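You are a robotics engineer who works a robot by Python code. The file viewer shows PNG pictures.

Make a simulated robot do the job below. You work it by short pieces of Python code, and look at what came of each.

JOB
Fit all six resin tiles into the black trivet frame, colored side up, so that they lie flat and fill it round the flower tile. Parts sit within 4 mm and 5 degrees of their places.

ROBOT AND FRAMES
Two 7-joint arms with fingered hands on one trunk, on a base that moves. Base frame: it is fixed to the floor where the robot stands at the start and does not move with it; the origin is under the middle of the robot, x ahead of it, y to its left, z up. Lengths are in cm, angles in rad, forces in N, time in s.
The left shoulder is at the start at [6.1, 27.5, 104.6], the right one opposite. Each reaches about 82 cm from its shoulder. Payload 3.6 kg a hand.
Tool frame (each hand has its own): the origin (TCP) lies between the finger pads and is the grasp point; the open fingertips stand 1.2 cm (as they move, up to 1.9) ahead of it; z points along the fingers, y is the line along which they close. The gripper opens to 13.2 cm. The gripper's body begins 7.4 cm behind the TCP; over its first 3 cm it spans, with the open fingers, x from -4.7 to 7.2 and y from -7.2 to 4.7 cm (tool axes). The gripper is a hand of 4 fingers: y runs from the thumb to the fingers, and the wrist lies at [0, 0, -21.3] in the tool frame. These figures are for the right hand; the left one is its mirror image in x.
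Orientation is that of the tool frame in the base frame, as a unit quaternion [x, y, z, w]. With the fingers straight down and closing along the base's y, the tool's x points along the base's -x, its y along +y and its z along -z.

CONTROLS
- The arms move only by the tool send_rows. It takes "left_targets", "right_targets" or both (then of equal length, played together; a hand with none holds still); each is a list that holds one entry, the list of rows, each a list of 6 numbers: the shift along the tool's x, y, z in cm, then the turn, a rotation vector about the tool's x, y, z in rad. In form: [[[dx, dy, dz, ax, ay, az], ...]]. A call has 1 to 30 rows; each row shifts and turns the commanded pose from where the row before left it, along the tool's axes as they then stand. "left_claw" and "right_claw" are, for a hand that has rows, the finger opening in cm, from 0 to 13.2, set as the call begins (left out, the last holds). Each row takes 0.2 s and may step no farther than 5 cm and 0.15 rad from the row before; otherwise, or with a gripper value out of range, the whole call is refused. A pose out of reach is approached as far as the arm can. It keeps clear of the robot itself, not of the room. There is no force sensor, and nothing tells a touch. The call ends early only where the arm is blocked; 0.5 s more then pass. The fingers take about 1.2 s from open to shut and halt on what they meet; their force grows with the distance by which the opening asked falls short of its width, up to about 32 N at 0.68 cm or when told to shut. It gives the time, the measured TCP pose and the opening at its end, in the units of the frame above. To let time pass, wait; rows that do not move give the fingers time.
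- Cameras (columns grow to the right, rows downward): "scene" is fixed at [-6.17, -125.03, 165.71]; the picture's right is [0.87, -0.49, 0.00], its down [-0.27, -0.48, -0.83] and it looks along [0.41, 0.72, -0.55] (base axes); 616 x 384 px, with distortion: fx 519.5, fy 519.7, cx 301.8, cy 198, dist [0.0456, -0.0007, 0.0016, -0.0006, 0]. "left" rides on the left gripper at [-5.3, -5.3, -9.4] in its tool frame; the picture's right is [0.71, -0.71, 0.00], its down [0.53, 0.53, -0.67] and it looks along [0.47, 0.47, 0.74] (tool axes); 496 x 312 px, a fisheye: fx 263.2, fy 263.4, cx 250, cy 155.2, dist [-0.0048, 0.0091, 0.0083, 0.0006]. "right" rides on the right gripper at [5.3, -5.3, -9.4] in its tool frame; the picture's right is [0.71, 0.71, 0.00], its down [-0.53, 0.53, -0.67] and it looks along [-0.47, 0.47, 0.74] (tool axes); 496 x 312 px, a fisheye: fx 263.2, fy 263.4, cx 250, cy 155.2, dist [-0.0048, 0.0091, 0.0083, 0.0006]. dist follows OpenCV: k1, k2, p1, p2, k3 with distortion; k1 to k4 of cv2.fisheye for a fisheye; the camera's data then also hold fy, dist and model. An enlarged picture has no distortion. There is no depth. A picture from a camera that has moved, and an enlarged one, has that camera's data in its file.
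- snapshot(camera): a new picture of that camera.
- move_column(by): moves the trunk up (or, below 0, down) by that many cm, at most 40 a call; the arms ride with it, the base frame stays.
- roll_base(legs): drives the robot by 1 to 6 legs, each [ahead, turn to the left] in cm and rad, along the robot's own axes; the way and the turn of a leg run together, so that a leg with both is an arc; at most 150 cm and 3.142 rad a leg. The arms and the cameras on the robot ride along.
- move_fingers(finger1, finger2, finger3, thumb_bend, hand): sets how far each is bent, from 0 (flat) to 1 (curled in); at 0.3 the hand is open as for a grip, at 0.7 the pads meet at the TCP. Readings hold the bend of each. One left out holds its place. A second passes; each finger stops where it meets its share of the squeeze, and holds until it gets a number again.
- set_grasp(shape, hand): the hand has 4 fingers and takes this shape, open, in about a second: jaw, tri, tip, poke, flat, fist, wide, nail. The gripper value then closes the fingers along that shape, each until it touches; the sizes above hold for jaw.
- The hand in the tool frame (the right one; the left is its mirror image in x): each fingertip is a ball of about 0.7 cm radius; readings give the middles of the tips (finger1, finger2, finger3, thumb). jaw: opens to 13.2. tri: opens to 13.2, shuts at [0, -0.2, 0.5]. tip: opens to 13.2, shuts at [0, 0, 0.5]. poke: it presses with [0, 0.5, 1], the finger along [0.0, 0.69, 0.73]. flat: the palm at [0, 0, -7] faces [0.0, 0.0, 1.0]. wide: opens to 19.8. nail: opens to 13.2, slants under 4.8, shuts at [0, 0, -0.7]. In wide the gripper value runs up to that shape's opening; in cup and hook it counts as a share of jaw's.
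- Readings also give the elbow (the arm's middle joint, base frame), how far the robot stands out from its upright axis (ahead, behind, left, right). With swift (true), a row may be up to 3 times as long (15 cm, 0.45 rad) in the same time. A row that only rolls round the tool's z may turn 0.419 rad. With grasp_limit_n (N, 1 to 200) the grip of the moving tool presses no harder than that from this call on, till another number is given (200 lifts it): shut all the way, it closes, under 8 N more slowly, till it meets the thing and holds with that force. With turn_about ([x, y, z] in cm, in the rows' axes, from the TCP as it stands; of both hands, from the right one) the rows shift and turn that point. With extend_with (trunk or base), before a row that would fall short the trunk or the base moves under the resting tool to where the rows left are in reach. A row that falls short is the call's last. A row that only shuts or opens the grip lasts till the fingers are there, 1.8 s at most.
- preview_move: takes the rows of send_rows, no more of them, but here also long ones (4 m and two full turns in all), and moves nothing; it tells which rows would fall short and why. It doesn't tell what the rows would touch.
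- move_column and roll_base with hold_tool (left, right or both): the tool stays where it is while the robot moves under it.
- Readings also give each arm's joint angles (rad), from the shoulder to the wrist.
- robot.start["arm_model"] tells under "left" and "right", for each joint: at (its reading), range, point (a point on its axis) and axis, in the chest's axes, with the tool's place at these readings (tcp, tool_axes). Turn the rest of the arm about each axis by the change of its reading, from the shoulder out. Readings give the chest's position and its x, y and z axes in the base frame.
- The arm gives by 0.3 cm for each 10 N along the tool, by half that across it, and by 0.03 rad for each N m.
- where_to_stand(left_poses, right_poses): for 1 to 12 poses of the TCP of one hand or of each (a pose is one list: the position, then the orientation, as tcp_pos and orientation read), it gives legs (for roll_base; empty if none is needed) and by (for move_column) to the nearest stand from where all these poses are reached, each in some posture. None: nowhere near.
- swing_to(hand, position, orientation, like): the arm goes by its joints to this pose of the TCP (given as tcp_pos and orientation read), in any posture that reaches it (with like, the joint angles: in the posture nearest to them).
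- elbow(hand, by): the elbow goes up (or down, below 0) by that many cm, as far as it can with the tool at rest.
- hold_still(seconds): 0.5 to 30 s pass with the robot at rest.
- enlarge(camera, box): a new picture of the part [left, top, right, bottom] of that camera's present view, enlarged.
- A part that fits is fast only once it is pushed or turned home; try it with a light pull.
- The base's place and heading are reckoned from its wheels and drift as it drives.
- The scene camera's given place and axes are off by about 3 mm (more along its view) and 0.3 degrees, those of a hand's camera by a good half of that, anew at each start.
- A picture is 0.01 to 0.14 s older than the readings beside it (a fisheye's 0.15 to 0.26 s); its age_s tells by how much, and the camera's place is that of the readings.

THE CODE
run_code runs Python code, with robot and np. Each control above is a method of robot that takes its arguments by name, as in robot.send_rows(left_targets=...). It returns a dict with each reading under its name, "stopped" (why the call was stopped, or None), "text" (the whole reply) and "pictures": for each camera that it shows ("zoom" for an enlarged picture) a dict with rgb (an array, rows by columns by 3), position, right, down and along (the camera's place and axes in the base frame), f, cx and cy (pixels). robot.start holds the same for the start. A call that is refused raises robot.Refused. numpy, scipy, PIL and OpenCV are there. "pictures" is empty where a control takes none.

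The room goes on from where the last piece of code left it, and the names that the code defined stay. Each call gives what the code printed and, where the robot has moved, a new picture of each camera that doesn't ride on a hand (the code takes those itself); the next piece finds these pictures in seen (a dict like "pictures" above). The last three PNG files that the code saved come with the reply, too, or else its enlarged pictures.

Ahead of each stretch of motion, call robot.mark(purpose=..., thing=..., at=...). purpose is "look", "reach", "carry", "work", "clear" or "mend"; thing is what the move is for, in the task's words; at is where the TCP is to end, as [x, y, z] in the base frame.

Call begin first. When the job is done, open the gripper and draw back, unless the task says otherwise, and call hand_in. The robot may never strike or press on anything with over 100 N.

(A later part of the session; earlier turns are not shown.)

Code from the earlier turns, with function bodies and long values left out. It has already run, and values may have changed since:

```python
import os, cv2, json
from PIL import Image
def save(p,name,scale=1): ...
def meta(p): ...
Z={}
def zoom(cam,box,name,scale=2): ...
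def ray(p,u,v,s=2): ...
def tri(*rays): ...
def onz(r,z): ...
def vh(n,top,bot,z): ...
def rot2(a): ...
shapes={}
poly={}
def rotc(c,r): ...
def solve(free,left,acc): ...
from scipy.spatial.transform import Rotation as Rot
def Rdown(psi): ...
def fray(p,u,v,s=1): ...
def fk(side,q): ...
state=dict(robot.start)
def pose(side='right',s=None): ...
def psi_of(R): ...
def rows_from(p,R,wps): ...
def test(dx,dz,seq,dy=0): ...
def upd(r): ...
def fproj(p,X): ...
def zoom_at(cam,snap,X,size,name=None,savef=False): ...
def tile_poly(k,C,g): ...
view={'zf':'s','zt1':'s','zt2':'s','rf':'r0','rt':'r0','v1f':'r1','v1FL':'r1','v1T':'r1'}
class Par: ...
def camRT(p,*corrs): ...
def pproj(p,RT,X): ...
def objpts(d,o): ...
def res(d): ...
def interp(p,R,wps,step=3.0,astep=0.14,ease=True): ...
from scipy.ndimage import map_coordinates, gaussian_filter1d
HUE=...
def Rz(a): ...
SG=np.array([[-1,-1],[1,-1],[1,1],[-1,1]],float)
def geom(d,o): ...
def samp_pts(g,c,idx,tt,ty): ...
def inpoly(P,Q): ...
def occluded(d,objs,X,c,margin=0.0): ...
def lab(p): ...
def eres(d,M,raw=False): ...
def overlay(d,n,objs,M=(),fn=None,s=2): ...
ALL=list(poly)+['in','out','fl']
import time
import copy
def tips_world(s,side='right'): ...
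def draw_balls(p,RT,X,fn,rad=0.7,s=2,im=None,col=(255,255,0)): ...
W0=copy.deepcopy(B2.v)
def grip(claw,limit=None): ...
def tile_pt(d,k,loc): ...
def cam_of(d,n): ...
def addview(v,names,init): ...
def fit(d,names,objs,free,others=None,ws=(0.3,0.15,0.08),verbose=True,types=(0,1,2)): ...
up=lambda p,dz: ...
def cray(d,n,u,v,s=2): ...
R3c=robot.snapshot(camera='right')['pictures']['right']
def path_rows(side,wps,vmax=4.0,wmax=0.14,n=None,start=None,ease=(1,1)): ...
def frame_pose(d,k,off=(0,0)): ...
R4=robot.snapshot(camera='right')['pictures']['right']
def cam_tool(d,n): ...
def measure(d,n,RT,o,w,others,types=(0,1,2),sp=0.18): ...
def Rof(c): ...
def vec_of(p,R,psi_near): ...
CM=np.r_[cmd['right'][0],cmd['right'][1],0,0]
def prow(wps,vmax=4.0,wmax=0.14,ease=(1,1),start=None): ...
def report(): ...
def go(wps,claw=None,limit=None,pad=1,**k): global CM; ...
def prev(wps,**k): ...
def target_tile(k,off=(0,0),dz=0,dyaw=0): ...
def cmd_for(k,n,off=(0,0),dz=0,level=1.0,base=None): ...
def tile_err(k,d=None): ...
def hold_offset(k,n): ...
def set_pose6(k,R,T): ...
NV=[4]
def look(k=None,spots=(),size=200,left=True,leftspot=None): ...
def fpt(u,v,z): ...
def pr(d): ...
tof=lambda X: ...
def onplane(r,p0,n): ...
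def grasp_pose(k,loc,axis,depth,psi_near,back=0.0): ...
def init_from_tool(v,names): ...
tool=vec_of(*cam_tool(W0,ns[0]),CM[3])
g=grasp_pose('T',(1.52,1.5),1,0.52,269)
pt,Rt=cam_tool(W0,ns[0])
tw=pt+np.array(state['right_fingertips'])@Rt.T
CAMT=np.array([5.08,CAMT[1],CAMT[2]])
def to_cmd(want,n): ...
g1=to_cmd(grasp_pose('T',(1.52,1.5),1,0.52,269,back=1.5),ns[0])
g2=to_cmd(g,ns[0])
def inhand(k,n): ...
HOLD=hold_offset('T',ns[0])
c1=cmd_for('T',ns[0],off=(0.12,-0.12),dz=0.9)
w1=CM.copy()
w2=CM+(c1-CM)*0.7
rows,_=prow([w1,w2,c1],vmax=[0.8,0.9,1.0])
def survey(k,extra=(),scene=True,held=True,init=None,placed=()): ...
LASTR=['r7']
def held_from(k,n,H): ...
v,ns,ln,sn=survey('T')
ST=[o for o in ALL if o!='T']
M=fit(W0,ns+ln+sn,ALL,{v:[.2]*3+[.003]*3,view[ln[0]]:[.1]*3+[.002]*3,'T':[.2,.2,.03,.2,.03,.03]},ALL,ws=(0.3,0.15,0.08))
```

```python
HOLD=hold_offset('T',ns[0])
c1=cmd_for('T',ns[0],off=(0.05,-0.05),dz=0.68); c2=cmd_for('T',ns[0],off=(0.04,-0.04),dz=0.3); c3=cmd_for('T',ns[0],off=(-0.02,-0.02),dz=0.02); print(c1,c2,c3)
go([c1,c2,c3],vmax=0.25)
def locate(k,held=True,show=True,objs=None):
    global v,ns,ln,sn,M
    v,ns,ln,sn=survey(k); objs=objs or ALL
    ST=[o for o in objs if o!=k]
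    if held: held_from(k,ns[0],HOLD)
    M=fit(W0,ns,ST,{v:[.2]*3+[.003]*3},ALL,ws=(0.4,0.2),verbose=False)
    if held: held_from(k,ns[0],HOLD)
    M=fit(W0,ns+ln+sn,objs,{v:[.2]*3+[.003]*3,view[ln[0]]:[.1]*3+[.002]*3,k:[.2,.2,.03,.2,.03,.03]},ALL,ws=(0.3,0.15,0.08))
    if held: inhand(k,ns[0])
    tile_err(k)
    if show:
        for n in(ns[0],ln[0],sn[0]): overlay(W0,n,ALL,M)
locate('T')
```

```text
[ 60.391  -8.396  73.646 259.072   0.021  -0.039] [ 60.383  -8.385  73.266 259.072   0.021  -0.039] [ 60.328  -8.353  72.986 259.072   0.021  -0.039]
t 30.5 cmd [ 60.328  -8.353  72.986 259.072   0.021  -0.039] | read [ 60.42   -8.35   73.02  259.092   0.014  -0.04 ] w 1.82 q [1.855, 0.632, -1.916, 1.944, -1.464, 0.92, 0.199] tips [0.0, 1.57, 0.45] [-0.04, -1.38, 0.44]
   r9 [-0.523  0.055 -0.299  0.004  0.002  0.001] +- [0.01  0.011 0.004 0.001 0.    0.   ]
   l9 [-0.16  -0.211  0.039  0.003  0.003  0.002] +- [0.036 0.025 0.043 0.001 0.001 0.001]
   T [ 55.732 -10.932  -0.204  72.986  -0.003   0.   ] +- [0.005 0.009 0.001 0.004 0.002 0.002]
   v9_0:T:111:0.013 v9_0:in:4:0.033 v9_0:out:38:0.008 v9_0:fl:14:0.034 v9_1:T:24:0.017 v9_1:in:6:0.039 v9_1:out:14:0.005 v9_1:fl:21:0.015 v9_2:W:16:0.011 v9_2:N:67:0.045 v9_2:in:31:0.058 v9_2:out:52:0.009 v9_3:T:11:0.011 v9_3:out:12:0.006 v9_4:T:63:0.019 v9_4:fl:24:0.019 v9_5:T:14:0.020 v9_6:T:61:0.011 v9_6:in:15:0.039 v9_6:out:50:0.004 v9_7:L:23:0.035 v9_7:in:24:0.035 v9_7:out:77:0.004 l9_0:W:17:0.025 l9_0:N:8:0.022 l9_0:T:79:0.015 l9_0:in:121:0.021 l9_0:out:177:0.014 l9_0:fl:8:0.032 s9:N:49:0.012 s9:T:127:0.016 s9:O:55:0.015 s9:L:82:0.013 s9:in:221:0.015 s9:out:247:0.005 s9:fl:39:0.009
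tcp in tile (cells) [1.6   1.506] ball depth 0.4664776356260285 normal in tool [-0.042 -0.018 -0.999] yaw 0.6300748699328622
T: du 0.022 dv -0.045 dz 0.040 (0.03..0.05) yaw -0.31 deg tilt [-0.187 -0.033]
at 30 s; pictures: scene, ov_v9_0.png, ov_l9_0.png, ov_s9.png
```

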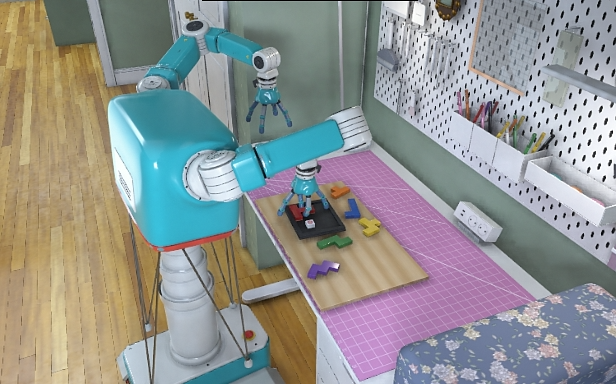

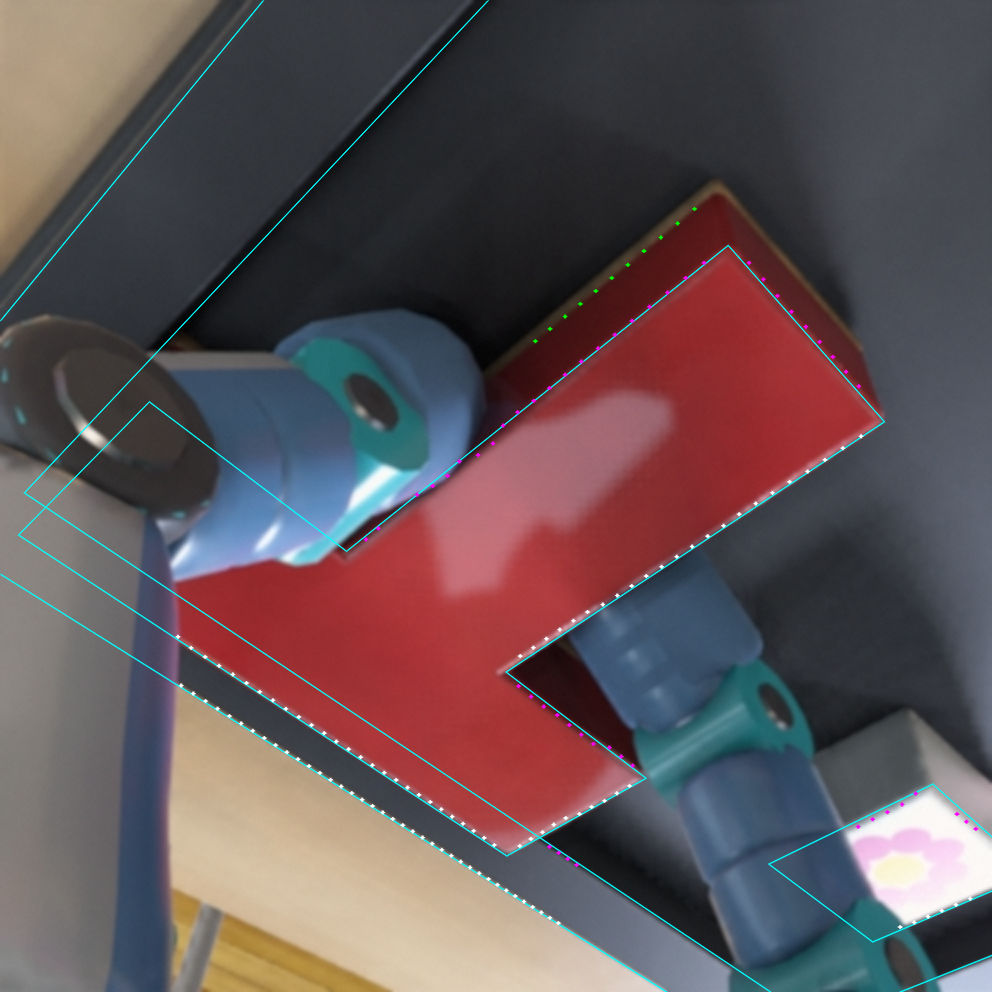

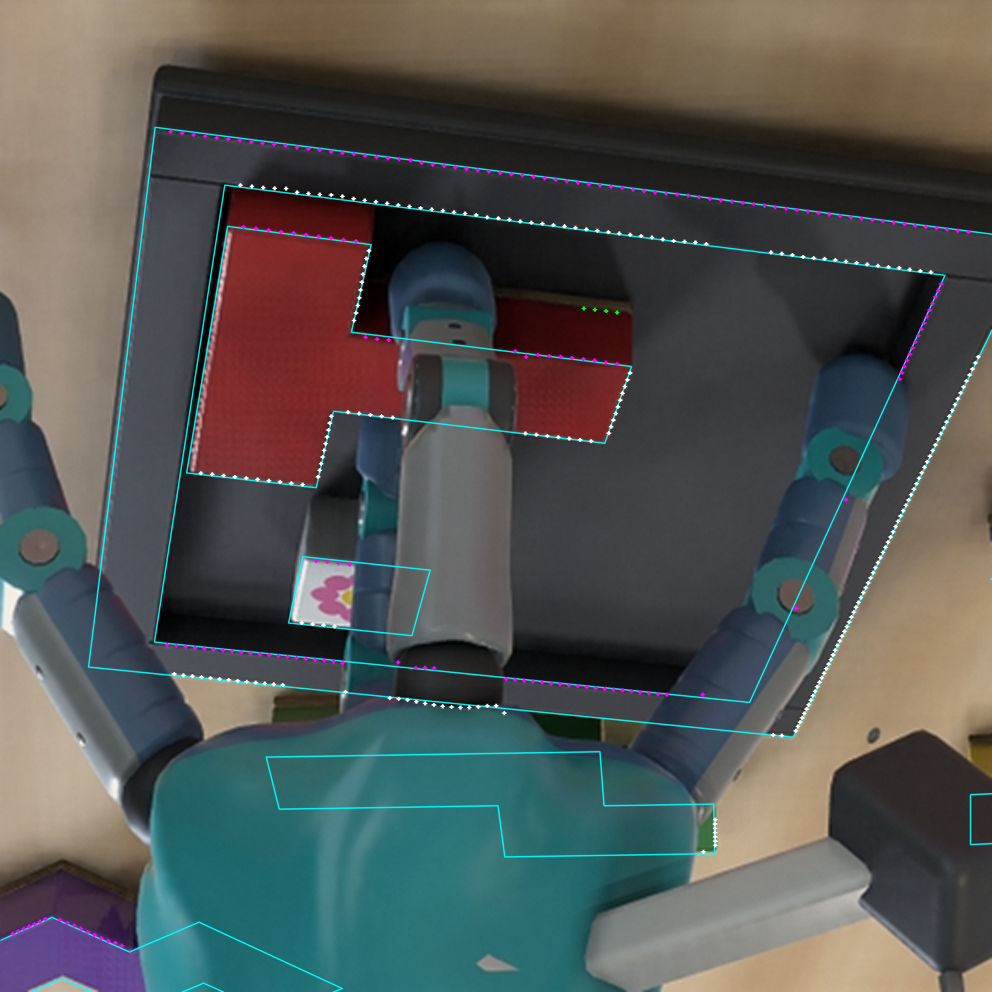

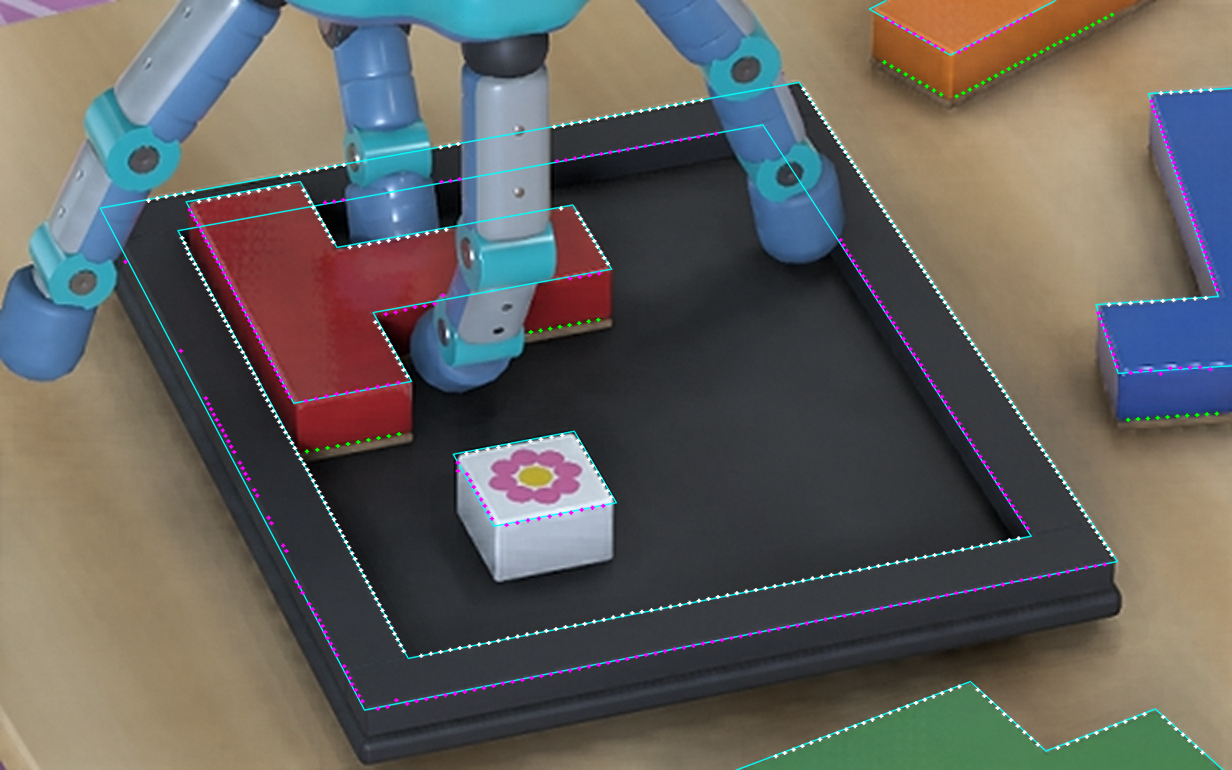

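```python
S=Z['snap9']; save(S,'a.png',2)
zoom_at('right',S,fpt(7,14.5,72.3),90,'c1'); view['c1']=v; overlay(W0,'c1',ALL)
zoom_at('right',S,fpt(7.0,11.2,72.6),90,'c2'); view['c2']=v; overlay(W0,'c2',[])
```

```text
at 30 s; pictures: a.png, ov_c1.png, ov_c2.png
```

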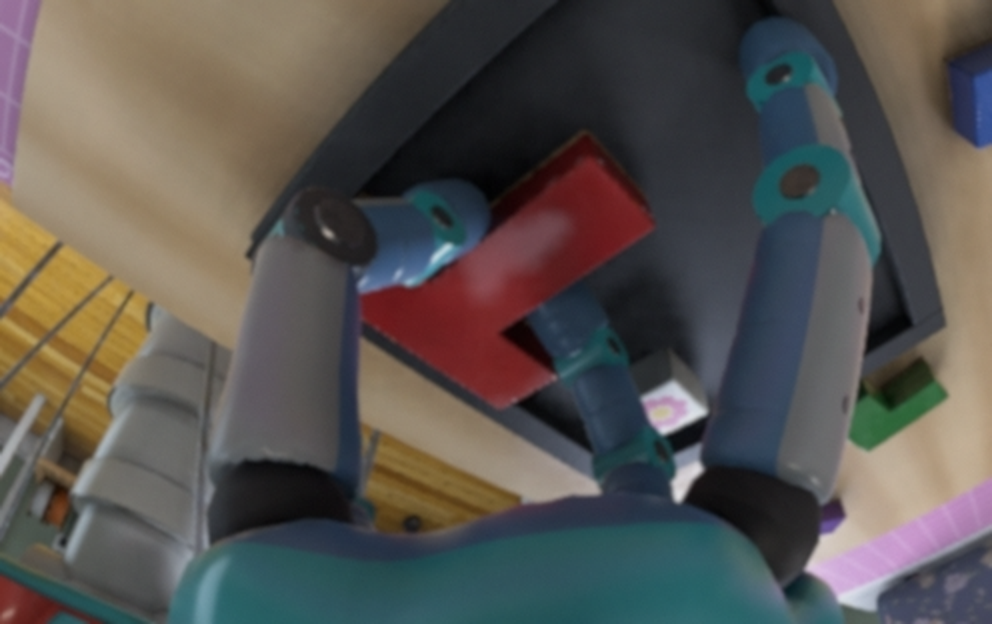

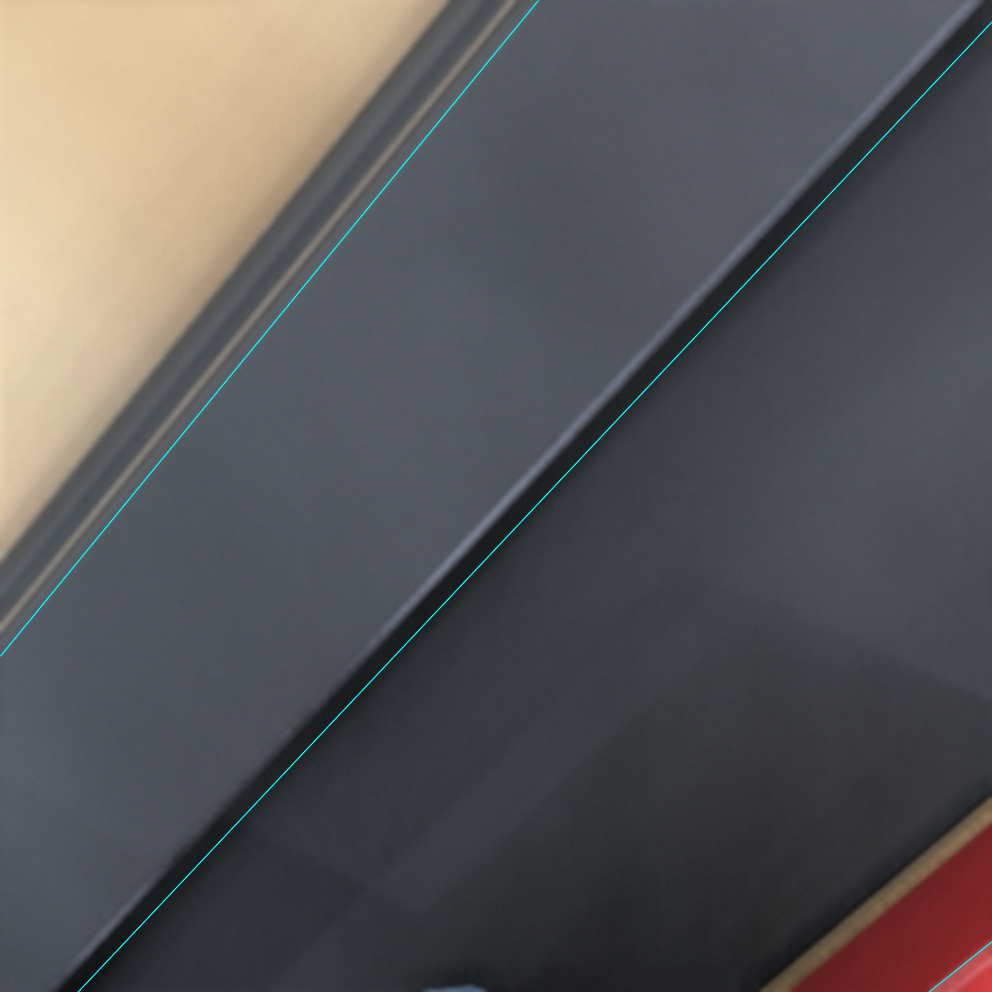

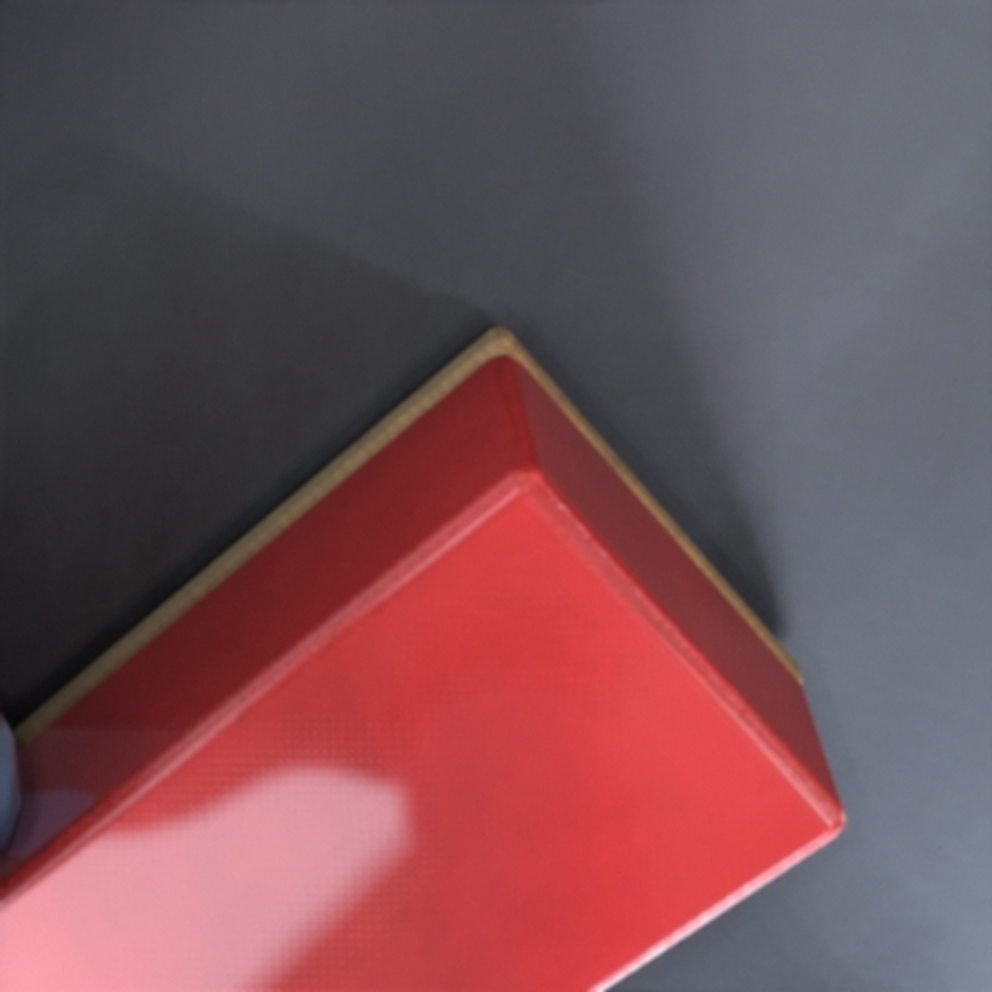

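```python
print(state['right_fingertips'],state['right_bend'])
W0['rb']=np.array([0.1]);W0['rbf']=np.array([0.05]);W0['b1']=np.array([0.8,0.8,0.8])
def geom(d,o):
    if o in poly:
        P=tile_poly(o,d['C'][0],d['g'][0]); v=d[o]; rb=(d['rb'][0],d['b1'][0])
        if len(v)==3: return P,Rz(v[2]),np.array([v[0],v[1],d['zt'][0]]),d['hr'][0],rb
        c=(np.array(shapes[o])+.5).mean(0)*2.4; c3=np.array([*c,0]); R0=Rz(v[2]); R=Rot.from_rotvec([v[4],v[5],0]).as_matrix()@R0
        return P,R,np.array([v[0],v[1],v[3]])+R0@c3-R@c3,d['hr'][0],rb
    w,h,t=d['fs']; R=Rz(d['fr'][2]); T=np.array([*d['fr'][:2],d['zf'][0]])
    if o=='in': return (SG*[w/2,h/2])[::-1],R,T,0.6,(d['rbf'][0],d['b1'][1])
    if o=='out': return SG*[w/2+t,h/2+t],R,T,0.6,(d['rbf'][0],d['b1'][1])
    if o=='fl': return SG*d['flw'][0]/2+d['fl'][:2],R,np.array([T[0],T[1],d['fl'][2]]),1.3,(d['rb'][0],d['b1'][2])
def samp_pts(g,c,idx,tt,ty):
    P,R,T,h,(rb,b1)=g; A=P[idx];Bq=np.roll(P,-1,0)[idx]; e=Bq-A; e/=np.linalg.norm(e,axis=1)[:,None]
    n=np.c_[e[:,1],-e[:,0],np.zeros(len(e))]; e3=np.c_[e,np.zeros(len(e))]; zz=np.array([0,0,1.])
    b=np.c_[A+(Bq-A)*tt[:,None],np.full(len(e),-rb)]-n*rb
    cl=R.T@(c-T); m=np.cross(e3,b-cl); m/=np.linalg.norm(m,axis=1)[:,None]
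    m*=np.sign((m*(n+zz)).sum(1))[:,None]
    m=np.where((ty==1)[:,None],n*np.sin(b1)+zz*np.cos(b1),m); X=b+rb*m
    X=np.where((ty==2)[:,None],np.c_[A+(Bq-A)*tt[:,None],np.full(len(e),-h)],X)
    return X@R.T+T, e3@R.T, n@R.T
_src=None
def measure(d,n,RT,o,w,others,types=(0,1,2),sp=0.18):
    p=Z[n]; g=geom(d,o); P=g[0]; Ls=np.linalg.norm(np.roll(P,-1,0)-P,axis=1); idx=[];tt=[]
    for i,L in enumerate(Ls):
        k=max(2,int((L-0.5)/sp)); idx+=[i]*k; tt+=list(np.linspace(.25/L,1-.25/L,k))
    idx=np.array(idx);tt=np.array(tt); c=RT[1]
    X,e,nn=samp_pts(g,c,idx,tt,np.zeros(len(idx),int)); v=c-X; v/=np.linalg.norm(v,axis=1)[:,None]; fr=(nn*v).sum(1)
    I=np.r_[idx,idx];TT=np.r_[tt,tt]; ty=np.r_[np.where(fr>0,1,0),np.full(len(idx),2)]; FR=np.r_[fr,fr]
    ok=np.r_[(fr<(-0.3 if o=='out' else 0.0))|(fr>(0.05 if o in poly else 0.17)),(fr>0.35)&(o in poly)]&np.isin(ty,types)
    I,TT,ty,FR=I[ok],TT[ok],ty[ok],FR[ok]
    if len(I)==0: return None
    X,e,nn=samp_pts(g,c,I,TT,ty); dep=(X-c)@RT[0][:,2]; ok=dep>1
    I,TT,ty,FR,X,e,nn=[a[ok] for a in(I,TT,ty,FR,X,e,nn)]
    if len(I)==0: return None
    q=pproj(p,RT,X); t2=pproj(p,RT,X+0.1*e)-q; t2/=np.linalg.norm(t2,axis=1)[:,None]
    n2=np.c_[t2[:,1],-t2[:,0]]; s=np.sign(((pproj(p,RT,X+0.1*nn-np.where(ty>0,0.3,0)[:,None]*np.array([0,0,1.]))-q)*n2).sum(1)); n2*=s[:,None]
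    H,W=p['rgb'].shape[:2]; ok=(q[:,0]>6)&(q[:,0]<W-7)&(q[:,1]>6)&(q[:,1]<H-7)
    I,TT,ty,FR,X,e,nn,q,t2,n2=[a[ok] for a in(I,TT,ty,FR,X,e,nn,q,t2,n2)]
    if len(I)==0: return None
    ok=~occluded(d,others,X,c)&~occluded(d,others,X+0.15*e,c)&~occluded(d,others,X-0.15*e,c)
    oo=[x for x in others if x!=o and not(o in('in','out') and x in('in','out'))]
    ok&=~occluded(d,oo,X+0.06*nn,c)&~occluded(d,oo,X-0.1*nn,c)
    if 'mask' in p:
        qi=np.clip(np.round(q).astype(int),0,[W-1,H-1]); ok&=~p['mask'][qi[:,1],qi[:,0]]
    I,TT,ty,q,t2,n2,X,FR=[a[ok] for a in(I,TT,ty,q,t2,n2,X,FR)]
    if len(I)==0: return None
    ppc=p['f']/np.median(np.linalg.norm(X-c,axis=1)); wp=max(2.5,w*ppc)
    ss=np.arange(-wp-6,wp+6.01,0.25); LB=lab(p); prof=np.zeros((len(I),len(ss),3))
    for a in(-3,-1.5,0,1.5,3):
        S=q[:,None]+n2[:,None]*ss[None,:,None]+t2[:,None]*a
        for ch in range(3): prof[:,:,ch]+=map_coordinates(LB[:,:,ch],[S[...,1],S[...,0]],order=1,mode='nearest')/5
    gr=gaussian_filter1d(prof,4,axis=1,order=1)*4
    if o in poly:
        h=cv2.cvtColor(np.float32([[HUE[o]]])/255,cv2.COLOR_RGB2Lab)[0,0,1:]; hd=h/np.linalg.norm(h)
        h2=h-np.array([3,15.])*0.6; h2/=np.linalg.norm(h2)
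        sil=np.maximum(0,-(gr[:,:,1:]@h2)); full=np.linalg.norm(gr,axis=2)
        sc=np.where((ty==1)[:,None],full,np.where((ty==0)[:,None],np.sqrt(sil*full),sil)); thr=np.where(ty==1,0.7,1.5)
    elif o=='fl': sc=np.where((ty==1)[:,None],np.abs(gr[:,:,0]),np.linalg.norm(gr,axis=2)); thr=np.where(ty==1,1.5,4.0)
    elif o=='out': sc=np.where((ty==1)[:,None],np.abs(gr[:,:,0]),np.maximum(0,gr[:,:,0])); thr=np.where(ty==1,0.4,2.5)
    else: sc=np.maximum(0,-gr[:,:,0]); thr=np.full(len(I),0.35)
    sw=sc*np.exp(-0.5*(ss/wp)**2)*(np.abs(ss)<=wp); j=sw.argmax(1); ar=np.arange(len(I))
    for _ in range(8):
        j=np.clip(j,1,len(ss)-2); j=j+(sc[ar,j+1]>sc[ar,j])*1-(sc[ar,j-1]>np.maximum(sc[ar,j],sc[ar,j+1]))*1
    j=np.clip(j,1,len(ss)-2); y0,y1,y2=sc[ar,j-1],sc[ar,j],sc[ar,j+1]; off=ss[j]+0.25*np.clip(0.5*(y0-y2)/(y0-2*y1+y2-1e-9),-1,1)
    ok=(y1>thr)&(np.abs(off)<=wp); inn=prof[ar,np.clip(j-18,0,None)]; outc=prof[ar,np.clip(j+18,0,len(ss)-1)]
    if o in poly:
        ch=np.linalg.norm(inn[:,1:],axis=1); ok&=((inn[:,1:]@hd)>0.9*ch)&(ch>(0.62 if o in'LFO' else 0.4)*np.linalg.norm(h))
    elif o=='fl': ok&=inn[:,0]>55
    else:
        ok&=(np.linalg.norm(inn[:,1:],axis=1)<13)&(inn[:,0]<62)
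        if o=='out': ok&=(ty==1)|((outc[:,2]>3)&(outc[:,0]>inn[:,0]+12))
    if ok.sum()<3: return None
    sig=np.hypot(0.4,ppc*np.where(ty==0,0.012,0.035))
    return dict(n=n,o=o,I=I[ok],T=TT[ok],ty=ty[ok],q=(q+n2*off[:,None])[ok],n2=n2[ok],sig=sig[ok],ppc=ppc)
G_=Par(); G_.v=copy.deepcopy(W0)
vs=['r1','r0','r5','r6','r8','r9','l2','l9','s']
pics=[n for n in view if view[n] in vs and n not in('s2','s3','s4','s5','s6','s7','s8','c2','l2tips')]
for vv in vs: G_.add(vv,W0[vv],[.3]*3+[.005]*3)
for k_,s_ in dict(g=.05,zf=.1,fs=.1,fl=.1,flw=.1,hr=.1,rb=.05,rbf=.05,b1=.5,N=[.1,.1,.01],W=[.1,.1,.01],L=[.1,.1,.01],F=[.1,.1,.01],O=[.1,.1,.01],T=[.1,.1,.01,.1,.01,.01],zt=.1).items(): G_.add(k_,W0[k_],s_)
t0=time.time()
for w in(0.14,0.09):
    MM=[]
    for n in pics:
        for o in ALL:
            now=view[n] in('r9','l9') or n=='s9'
            if o=='T' and not now: continue
            if not now and view[n] in('r5','r6','r8') and o in('in','fl') and n not in('v5_0','v5_1','v6_3','v8_2','v8_7'): continue
            m=measure(G_.v,n,cam_of(G_.v,n),o,w,ALL if now else [x for x in ALL if x!='T'],sp=0.35)
            if m: MM.append(m)
    fr_=[k for k in G_.prior if k!='zf']
    r=G_.solve(lambda d:eres(d,MM)*0.7,free=fr_,loss='soft_l1',max_nfev=15); print(time.time()-t0,r.status,r.cost,len(r.fun))
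for k in fr_: print(k,G_.v[k],G_.v[k]-W0[k],G_.sd[k])
for m,e in zip(MM,eres(G_.v,MM,True)):
    if view[m['n']] in('r9','l9') or m['n']=='s9': print(m['n'],m['o'],[(t,int((m['ty']==t).sum()),round(float(np.median(e[m['ty']==t])),3)) for t in range(3) if (m['ty']==t).any()])
```

```text
[[7.53, -0.07, 0.36], [0.0, 1.57, 0.45], [-7.55, -0.01, 0.41], [-0.04, -1.38, 0.44]] [0.28, 0.64, 0.27, 0.65]
91.19615697860718 0 506.42707110637457 4868
174.86920642852783 0 392.60866475609015 4862
r1 [-0.008  0.154  0.007 -0.     0.004  0.001] [ 0.05  -0.117  0.092 -0.002 -0.001 -0.   ] [0.041 0.037 0.035 0.001 0.001 0.001]
r0 [-0.073  0.21   0.051  0.003  0.002 -0.001] [-0.025 -0.057  0.133 -0.001  0.    -0.   ] [0.04  0.031 0.045 0.001 0.001 0.   ]
r5 [ 0.044 -0.003  0.003  0.001  0.002  0.001] [ 0.033  0.013  0.105  0.001 -0.002 -0.   ] [0.057 0.024 0.033 0.001 0.003 0.001]
r6 [-0.391  0.089 -0.22   0.004  0.004  0.   ] [ 0.032  0.055 -0.1    0.005 -0.003  0.003] [0.042 0.018 0.022 0.001 0.002 0.001]
r8 [-0.399  0.124 -0.115  0.004  0.003  0.   ] [ 0.012  0.01   0.069  0.     0.    -0.001] [0.02  0.022 0.018 0.001 0.001 0.001]
r9 [-0.469  0.048 -0.217  0.004  0.001 -0.   ] [ 0.054 -0.007  0.082 -0.001 -0.001 -0.001] [0.013 0.014 0.016 0.001 0.001 0.   ]
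l2 [ 0.14  -0.36   0.495  0.001 -0.001  0.001] [-0.037  0.09  -0.149  0.003 -0.    -0.001] [0.037 0.025 0.047 0.001 0.001 0.   ]
l9 [-0.046 -0.224  0.322  0.001  0.001  0.001] [ 0.114 -0.014  0.283 -0.001 -0.003 -0.   ] [0.05  0.039 0.067 0.001 0.001 0.001]
s [ 0.095  0.419 -0.3    0.007 -0.003 -0.002] [ 0.093 -0.003  0.146 -0.    -0.001  0.   ] [0.084 0.068 0.123 0.    0.001 0.   ]
g [0.109] [0.029] [0.011]
fs [12.13  14.524  1.174] [ 0.01   0.028 -0.047] [0.01  0.013 0.004]
fl [-2.411 -3.609 72.914] [-0.001 -0.012 -0.032] [0.007 0.007 0.017]
flw [2.325] [-0.059] [0.012]
hr [1.077] [-0.044] [0.008]
rb [-0.011] [-0.111] [0.021]
rbf [0.021] [-0.029] [0.024]
b1 [0.695 1.824 0.94 ] [-0.105  1.024  0.14 ] [0.451 1.044 0.494]
N [ 56.041 -28.107   0.03 ] [0.016 0.025 0.   ] [0.007 0.012 0.001]
W [ 51.326 -39.42    0.711] [0.026 0.037 0.002] [0.015 0.019 0.002]
L [ 70.679 -16.36   -0.398] [ 0.004  0.019 -0.   ] [0.011 0.007 0.001]
F [ 71.256 -27.409   0.086] [-0.002  0.024 -0.   ] [0.013 0.013 0.002]
O [73.912 -5.405  0.223] [ 0.016  0.016 -0.001] [0.014 0.011 0.002]
T [ 55.744 -10.996  -0.202  72.95    0.001   0.   ] [ 0.012 -0.063  0.002 -0.036  0.004  0.   ] [0.007 0.01  0.002 0.016 0.002 0.002]
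zt [71.806] [-0.06] [0.014]
v9_0 T [(0, 30, -0.002), (1, 20, -0.015), (2, 6, -0.005)]
v9_0 in [(0, 12, 0.001), (1, 13, 0.011)]
v9_0 out [(0, 24, 0.007)]
v9_0 fl [(0, 3, -0.002), (1, 5, 0.058)]
v9_1 T [(0, 8, -0.002), (1, 4, 0.026)]
v9_1 in [(1, 13, 0.02)]
v9_1 out [(0, 17, 0.004)]
v9_1 fl [(0, 4, 0.003), (1, 8, 0.024)]
v9_2 W [(0, 4, 0.019), (1, 5, 0.002)]
v9_2 N [(0, 17, 0.004), (1, 17, 0.047)]
v9_2 in [(1, 18, 0.001)]
v9_2 out [(0, 4, 0.004)]
v9_3 T [(0, 5, -0.007)]
v9_3 in [(0, 7, 0.002)]
v9_3 out [(0, 7, 0.004)]
v9_4 T [(0, 15, -0.005), (1, 14, -0.011), (2, 4, -0.003)]
v9_4 in [(1, 10, 0.024)]
v9_4 out [(0, 3, -0.001)]
v9_4 fl [(0, 4, -0.002), (1, 8, 0.001)]
v9_5 T [(1, 7, -0.007)]
v9_5 in [(0, 18, 0.002)]
v9_6 T [(0, 25, 0.0), (1, 5, 0.066)]
v9_6 in [(1, 13, 0.021)]
v9_6 out [(0, 31, 0.003)]
v9_7 L [(0, 4, -0.001), (1, 7, -0.046)]
v9_7 in [(0, 1, -0.008), (1, 21, -0.005)]
v9_7 out [(0, 13, 0.005)]
l9_0 W [(0, 1, -0.006), (1, 8, 0.023)]
l9_0 N [(0, 4, 0.003)]
l9_0 T [(0, 27, -0.007), (1, 12, -0.042), (2, 2, -0.013)]
l9_0 in [(0, 71, 0.006), (1, 33, 0.015)]
l9_0 out [(0, 6, 0.014), (1, 37, 0.032)]
l9_0 fl [(0, 2, 0.011), (1, 2, 0.044)]
s9 N [(0, 25, -0.004)]
s9 T [(0, 27, 0.005), (1, 29, -0.026), (2, 9, -0.02)]
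s9 O [(1, 11, -0.013), (2, 16, -0.003)]
s9 L [(0, 8, -0.008), (1, 29, 0.007), (2, 5, -0.014)]
s9 in [(0, 73, -0.009), (1, 41, 0.008)]
s9 out [(0, 67, -0.01), (1, 81, -0.012)]
s9 fl [(0, 10, 0.004), (1, 10, -0.012)]
c1 T [(1, 1, -0.01), (2, 3, -0.004)]
c1 in [(0, 16, 0.002)]
at 30 s; pictures: none, as the robot has not moved
```

```python
W0.update({k:G_.v[k] for k in G_.v}); W0['rb'][:]=0.0; W0['rbf'][:]=0.0; ZTOP=W0['fl'][2]; tile_err('T')
ims=[R3c['rgb'],R4['rgb'],Z['snap5']['rgb'],Z['snap7']['rgb'],Z['snap8']['rgb'],Z['snap9']['rgb']]
Image.fromarray(np.vstack([np.hstack(ims[:3]),np.hstack(ims[3:])])).save('a.png')
```

```text
T: du 0.039 dv -0.099 dz 0.035 (0.03..0.04) yaw -0.19 deg tilt [0.061 0.017]
at 30 s; pictures: a.png
```

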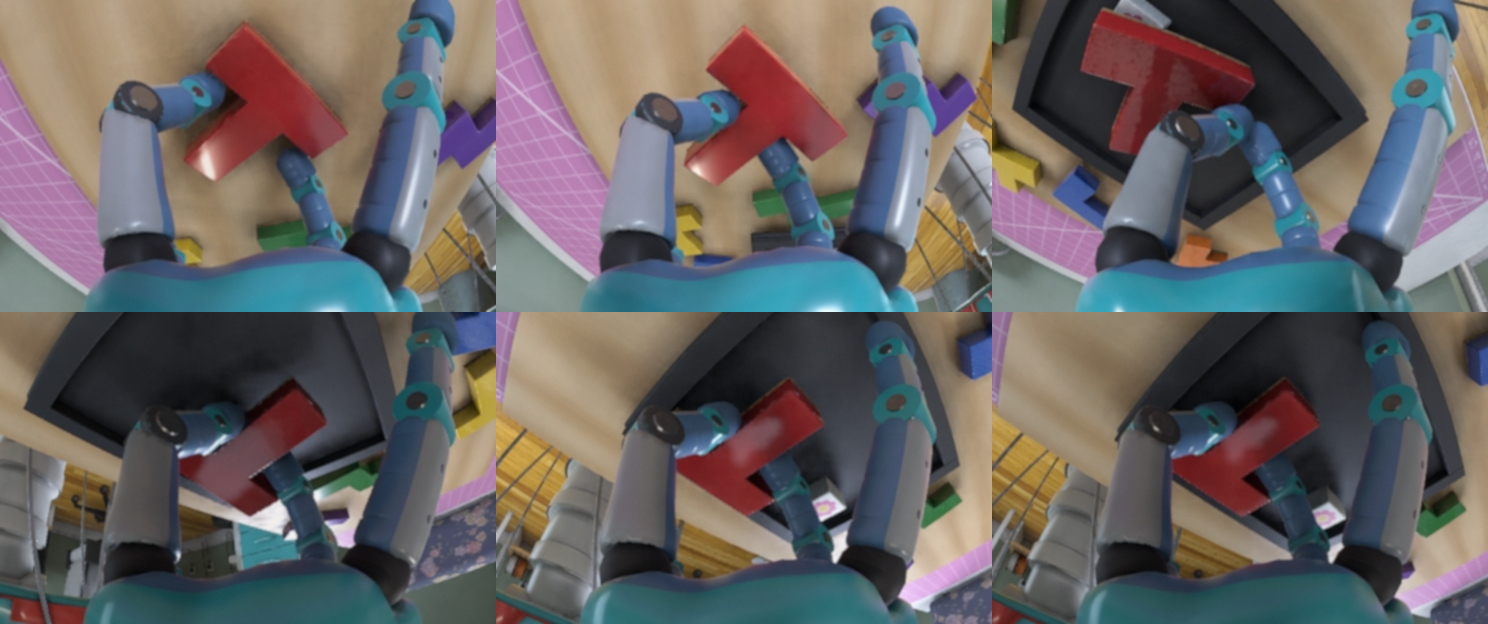

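```python
_measure=measure
def measure(d,n,RT,o,w,others,types=(0,1,2),sp=0.18):
    m=_measure(d,n,RT,o,w,others,types,sp)
    if m: m['sig']=np.hypot(0.35,m['ppc']*np.choose(m['ty'],[0.008,0.06,0.03]))
    return m
def fshift(du,dv,dz=0,dyaw=0,base=None):
    c=(CM if base is None else base).copy(); c[:2]+=rot2(W0['fr'][2])@[du,dv]; c[2]+=dz; c[3]+=dyaw; return c
HOLD=hold_offset('T',ns[0])
go([fshift(-0.09,0.11,-0.03,0.15)],vmax=0.3)
locate('T',show=False)
```

```text
t 31.1 cmd [ 60.261  -8.227  72.956 259.222   0.021  -0.039] | read [ 60.17   -8.25   72.9   259.206   0.016  -0.04 ] w 1.82 q [1.857, 0.628, -1.916, 1.946, -1.464, 0.92, 0.204] tips [0.0, 1.57, 0.45] [-0.04, -1.38, 0.44]
   r10 [-0.394  0.1   -0.18   0.005  0.002  0.   ] +- [0.007 0.01  0.003 0.001 0.    0.   ]
   l10 [-0.032 -0.174  0.232  0.003  0.001  0.001] +- [0.036 0.024 0.047 0.001 0.001 0.001]
   T [ 55.687 -10.868  -0.199  72.937  -0.002  -0.005] +- [0.005 0.006 0.001 0.005 0.002 0.002]
   v10_0:T:104:0.007 v10_0:in:50:0.005 v10_0:out:48:0.003 v10_0:fl:16:0.041 v10_1:T:21:0.014 v10_1:in:25:0.012 v10_1:out:33:0.002 v10_1:fl:24:0.016 v10_2:W:15:0.025 v10_2:N:66:0.010 v10_2:in:45:0.016 v10_2:out:8:0.006 v10_3:T:12:0.004 v10_3:in:15:0.013 v10_3:out:13:0.001 v10_4:T:51:0.010 v10_4:in:20:0.017 v10_4:out:8:0.004 v10_4:fl:25:0.016 v10_5:T:17:0.011 v10_5:in:35:0.003 v10_6:T:60:0.006 v10_6:in:25:0.014 v10_6:out:59:0.001 v10_7:L:20:0.031 v10_7:in:56:0.016 v10_7:out:28:0.006 l10_0:W:18:0.035 l10_0:N:12:0.009 l10_0:T:115:0.010 l10_0:in:133:0.008 l10_0:out:88:0.023 l10_0:fl:8:0.038 s10:N:49:0.010 s10:T:122:0.030 s10:O:55:0.005 s10:L:81:0.009 s10:in:224:0.006 s10:out:284:0.031 s10:fl:38:0.005
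tcp in tile (cells) [1.592 1.491] ball depth 0.5283494996722705 normal in tool [-0.047 -0.017 -0.999] yaw 0.30537982316143797
T: du -0.054 dv 0.024 dz 0.022 (0.00..0.05) yaw 0.01 deg tilt [-0.081 -0.309]
at 31 s; pictures: scene, 164_zoom.png, 166_zoom.png, 167_zoom.png
```

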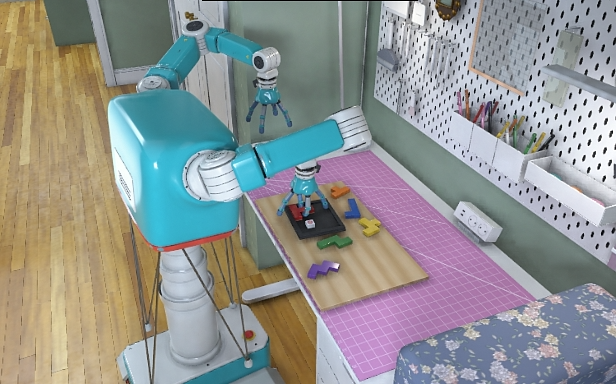

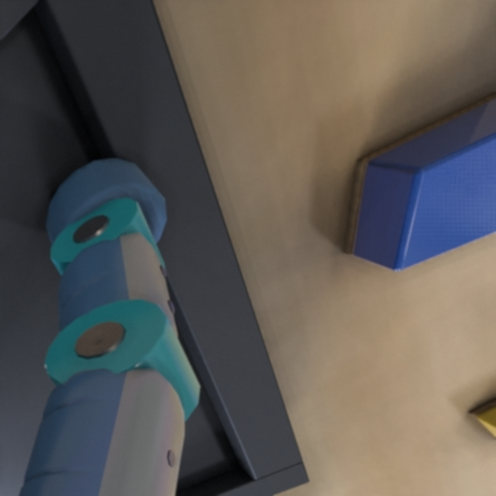

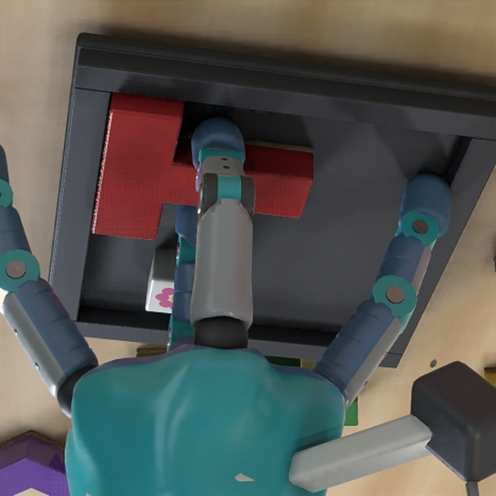

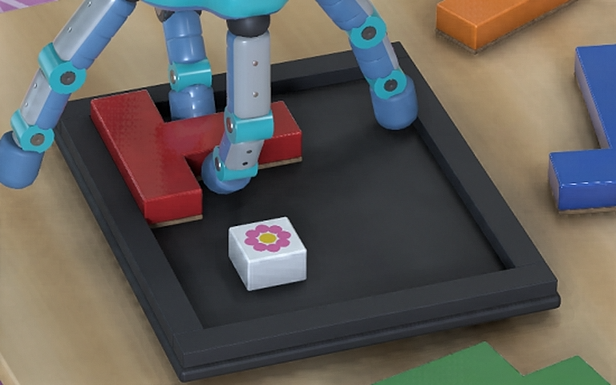

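```python
def fingers(**k):
    r=upd(robot.move_fingers(hand='right',**k)); print('t',state['clock'],'w',state['right_gripper_width'],'bend',state['right_bend'],'tips',state['right_fingertips'],state['right_shape']); return r
robot.mark(purpose='clear',thing='red T tile',at=[*map(float,CM[:2]),76.0])
fingers(finger2=0.6,thumb_bend=0.6)
go([fshift(0,0,3.0)],vmax=1.5,pad=0)
print(state['right_bend'],state['right_fingertips'])
gL=grasp_pose('L',(1.5,1.65),0,0.45,157); print(gL)
def clearance(c,opening,k,outer=((9.2,-0.6),),objs=None,r=0.8):
    """smallest gaps of the four fingertips to the other things"""
    R=Rof(c); out=[]
    T=[('thumb',[0,-opening/2-0.7,0.5]),('f2',[0,opening/2+0.7,0.5])]+[(f'f{i}@{x}',[s*x,0,z]) for x,z in outer for i,s in((1,1),(3,-1))]
    for nm,t in T:
        X=c[:3]+R@np.array(t); best=(9,'')
        for o in objs or ALL:
            if o in('in',k): continue
            P,Ro,To,h,_=geom(W0,o); x=Ro.T@(X-To); dd=-cv2.pointPolygonTest(P.astype(np.float32),(float(x[0]),float(x[1])),True)
            if o=='out': dd=max(dd,cv2.pointPolygonTest(geom(W0,'in')[0].astype(np.float32),(float(x[0]),float(x[1])),True))
            dist=np.hypot(max(dd,0),max(x[2],0))-r
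            if dist<best[0]: best=(round(float(dist),2),o)
        out.append((nm,*best))
    print(out)
clearance(gL,3.6,'L',outer=((9.2,-0.6),(7.5,0.4)))
```

```text
t 32.2 w 6.39 bend [0.28, 0.61, 0.27, 0.6] tips [[7.53, -0.07, 0.36], [0.0, 2.22, 0.51], [-7.55, -0.01, 0.41], [-0.06, -2.41, 0.49]] fingers
t 33.2 cmd [ 60.261  -8.227  75.956 259.222   0.021  -0.039] | read [ 60.21   -8.17   76.    259.206   0.016  -0.04 ] w 6.38 q [1.901, 0.668, -1.876, 1.972, -1.403, 0.963, 0.18] tips [-0.02, 2.31, 0.48] [0.07, -2.33, 0.48]
[0.28, 0.6, 0.27, 0.6] [[7.53, -0.07, 0.36], [-0.02, 2.31, 0.48], [-7.55, -0.01, 0.41], [0.07, -2.33, 0.48]]
[ 75.534 -14.107  71.876 157.175   0.      0.   ]
[('thumb', 4.6, 'F'), ('f2', 3.55, 'out'), ('f1@9.2', 0.69, 'F'), ('f3@9.2', 0.77, 'O'), ('f1@7.5', -0.26, 'F'), ('f3@7.5', 2.0, 'O')]
at 33 s; pictures: scene
```

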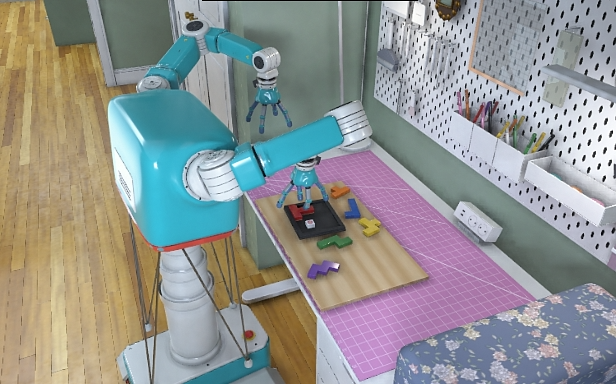

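```python
def approach(k,loc,axis,depth,psi,claw,back=2.4,bias=(0,0,0),via=None):
    global v,ns,ln,M,gW
    gW=grasp_pose(k,loc,axis,depth,psi); pre=gW.copy(); pre[2]+=back; pre[:3]+=bias
    mid=CM+(pre-CM)*0.8; mid[2]=max(76.0,pre[2]+0.8)
    robot.mark(purpose='reach',thing=NAME[k],at=[*map(float,gW[:3])])
    wps=(via or [])+[mid,pre]
    rows,_=prow(wps,vmax=3.5); t=robot.preview_move(right_targets=[rows])['text']
    assert 'every row is in reach' in t,t
    go(wps,claw=claw,vmax=3.5); print(state['right_shape'],state['right_bend'],state['right_elbow'])
    measure_pick(k,loc,axis,depth,psi)
def measure_pick(k,loc,axis,depth,psi):
    global v,ns,ln,M,gW
    gW=grasp_pose(k,loc,axis,depth,psi)
    S=robot.snapshot(camera='right')['pictures']['right']; spots=[(gW[:3],200)]; cs=[fproj(S,gW[:3])[0]]
    for o in ALL:
        P,R,T,_,_=geom(W0,o); X=T+R@np.r_[P.mean(0),0]; q=fproj(S,X)[0]
        if 0<q[0]<496 and 0<q[1]<250 and all(np.abs(q-c).max()>55 for c in cs): spots.append((X,130)); cs.append(q)
    v,ns,ln=look(k,spots); init_from_tool(v,ns); LASTR[0]=v
    M=fit(W0,ns,[k],{v:[.3]*3+[.004]*3},ALL,ws=(0.6,0.35),verbose=False)
    M=fit(W0,ns,ALL,{v:[.3]*3+[.004]*3},ALL,ws=(0.25,0.12,0.08))
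    tool=vec_of(*cam_tool(W0,ns[0]),CM[3]); print('tool',tool,'tool-cmd',tool-CM,'grasp',gW)
    overlay(W0,ns[0],ALL,M)
NAME={'T':'red T tile','L':'blue L tile','F':'yellow F tile','N':'green N tile','W':'purple W tile','O':'orange tile'}
approach('L',(1.5,1.58),0,0.38,157,3.8,bias=(0.1,-0.1,0))
M2=fit(W0,ln,ALL,{view[ln[0]]:[.1]*3+[.002]*3,'T':[.2,.2,.03,.01,.002,.002]},ALL,ws=(0.15,0.08)); tile_err('T'); overlay(W0,ln[0],ALL,M2)
```

```text
t 36.7 cmd [ 75.568 -14.362  74.346 157.175   0.      0.   ] | read [ 75.61  -14.52   74.35  156.999   0.      0.   ] w 3.84 q [1.852, 0.637, -2.016, 1.415, -1.136, 0.979, 1.344] tips [0.03, 2.59, 0.5] [-0.04, -2.49, 0.39]
tip [0.05, 0.58, 0.06, 0.59] [59.24, -32.76, 110.85]
   r11 [-0.418  0.356  0.094  0.003  0.008 -0.004] +- [0.01  0.014 0.011 0.001 0.001 0.   ]
   v11_0:O:42:0.015 v11_0:L:111:0.006 v11_0:F:5:0.043 v11_0:in:17:0.007 v11_0:out:32:0.008 v11_1:in:33:0.006 v11_1:out:35:0.002 v11_1:fl:22:0.044 v11_2:O:64:0.019 v11_2:L:8:0.002 v11_3:in:43:0.016 v11_3:out:61:0.009 v11_3:fl:22:0.045
tool [ 75.488 -14.168  74.33  157.255  -0.003  -0.002] tool-cmd [-0.081  0.194 -0.016  0.08  -0.003 -0.002] grasp [ 75.468 -14.262  71.946 157.175   0.      0.   ]
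   l11 [ 0.136 -0.146  0.176  0.004 -0.002  0.002] +- [0.054 0.017 0.048 0.001 0.001 0.   ]
   T [ 55.678 -10.758  -0.202  72.939  -0.003  -0.   ] +- [0.012 0.019 0.002 0.01  0.002 0.003]
   l11_0:W:48:0.031 l11_0:N:111:0.012 l11_0:T:146:0.005 l11_0:in:199:0.007 l11_0:out:101:0.023 l11_0:fl:28:0.011
T: du -0.071 dv 0.120 dz 0.024 (0.01..0.03) yaw -0.21 deg tilt [-0.177 -0.045]
at 37 s; pictures: scene, ov_v11_0.png, ov_l11_0.png
```

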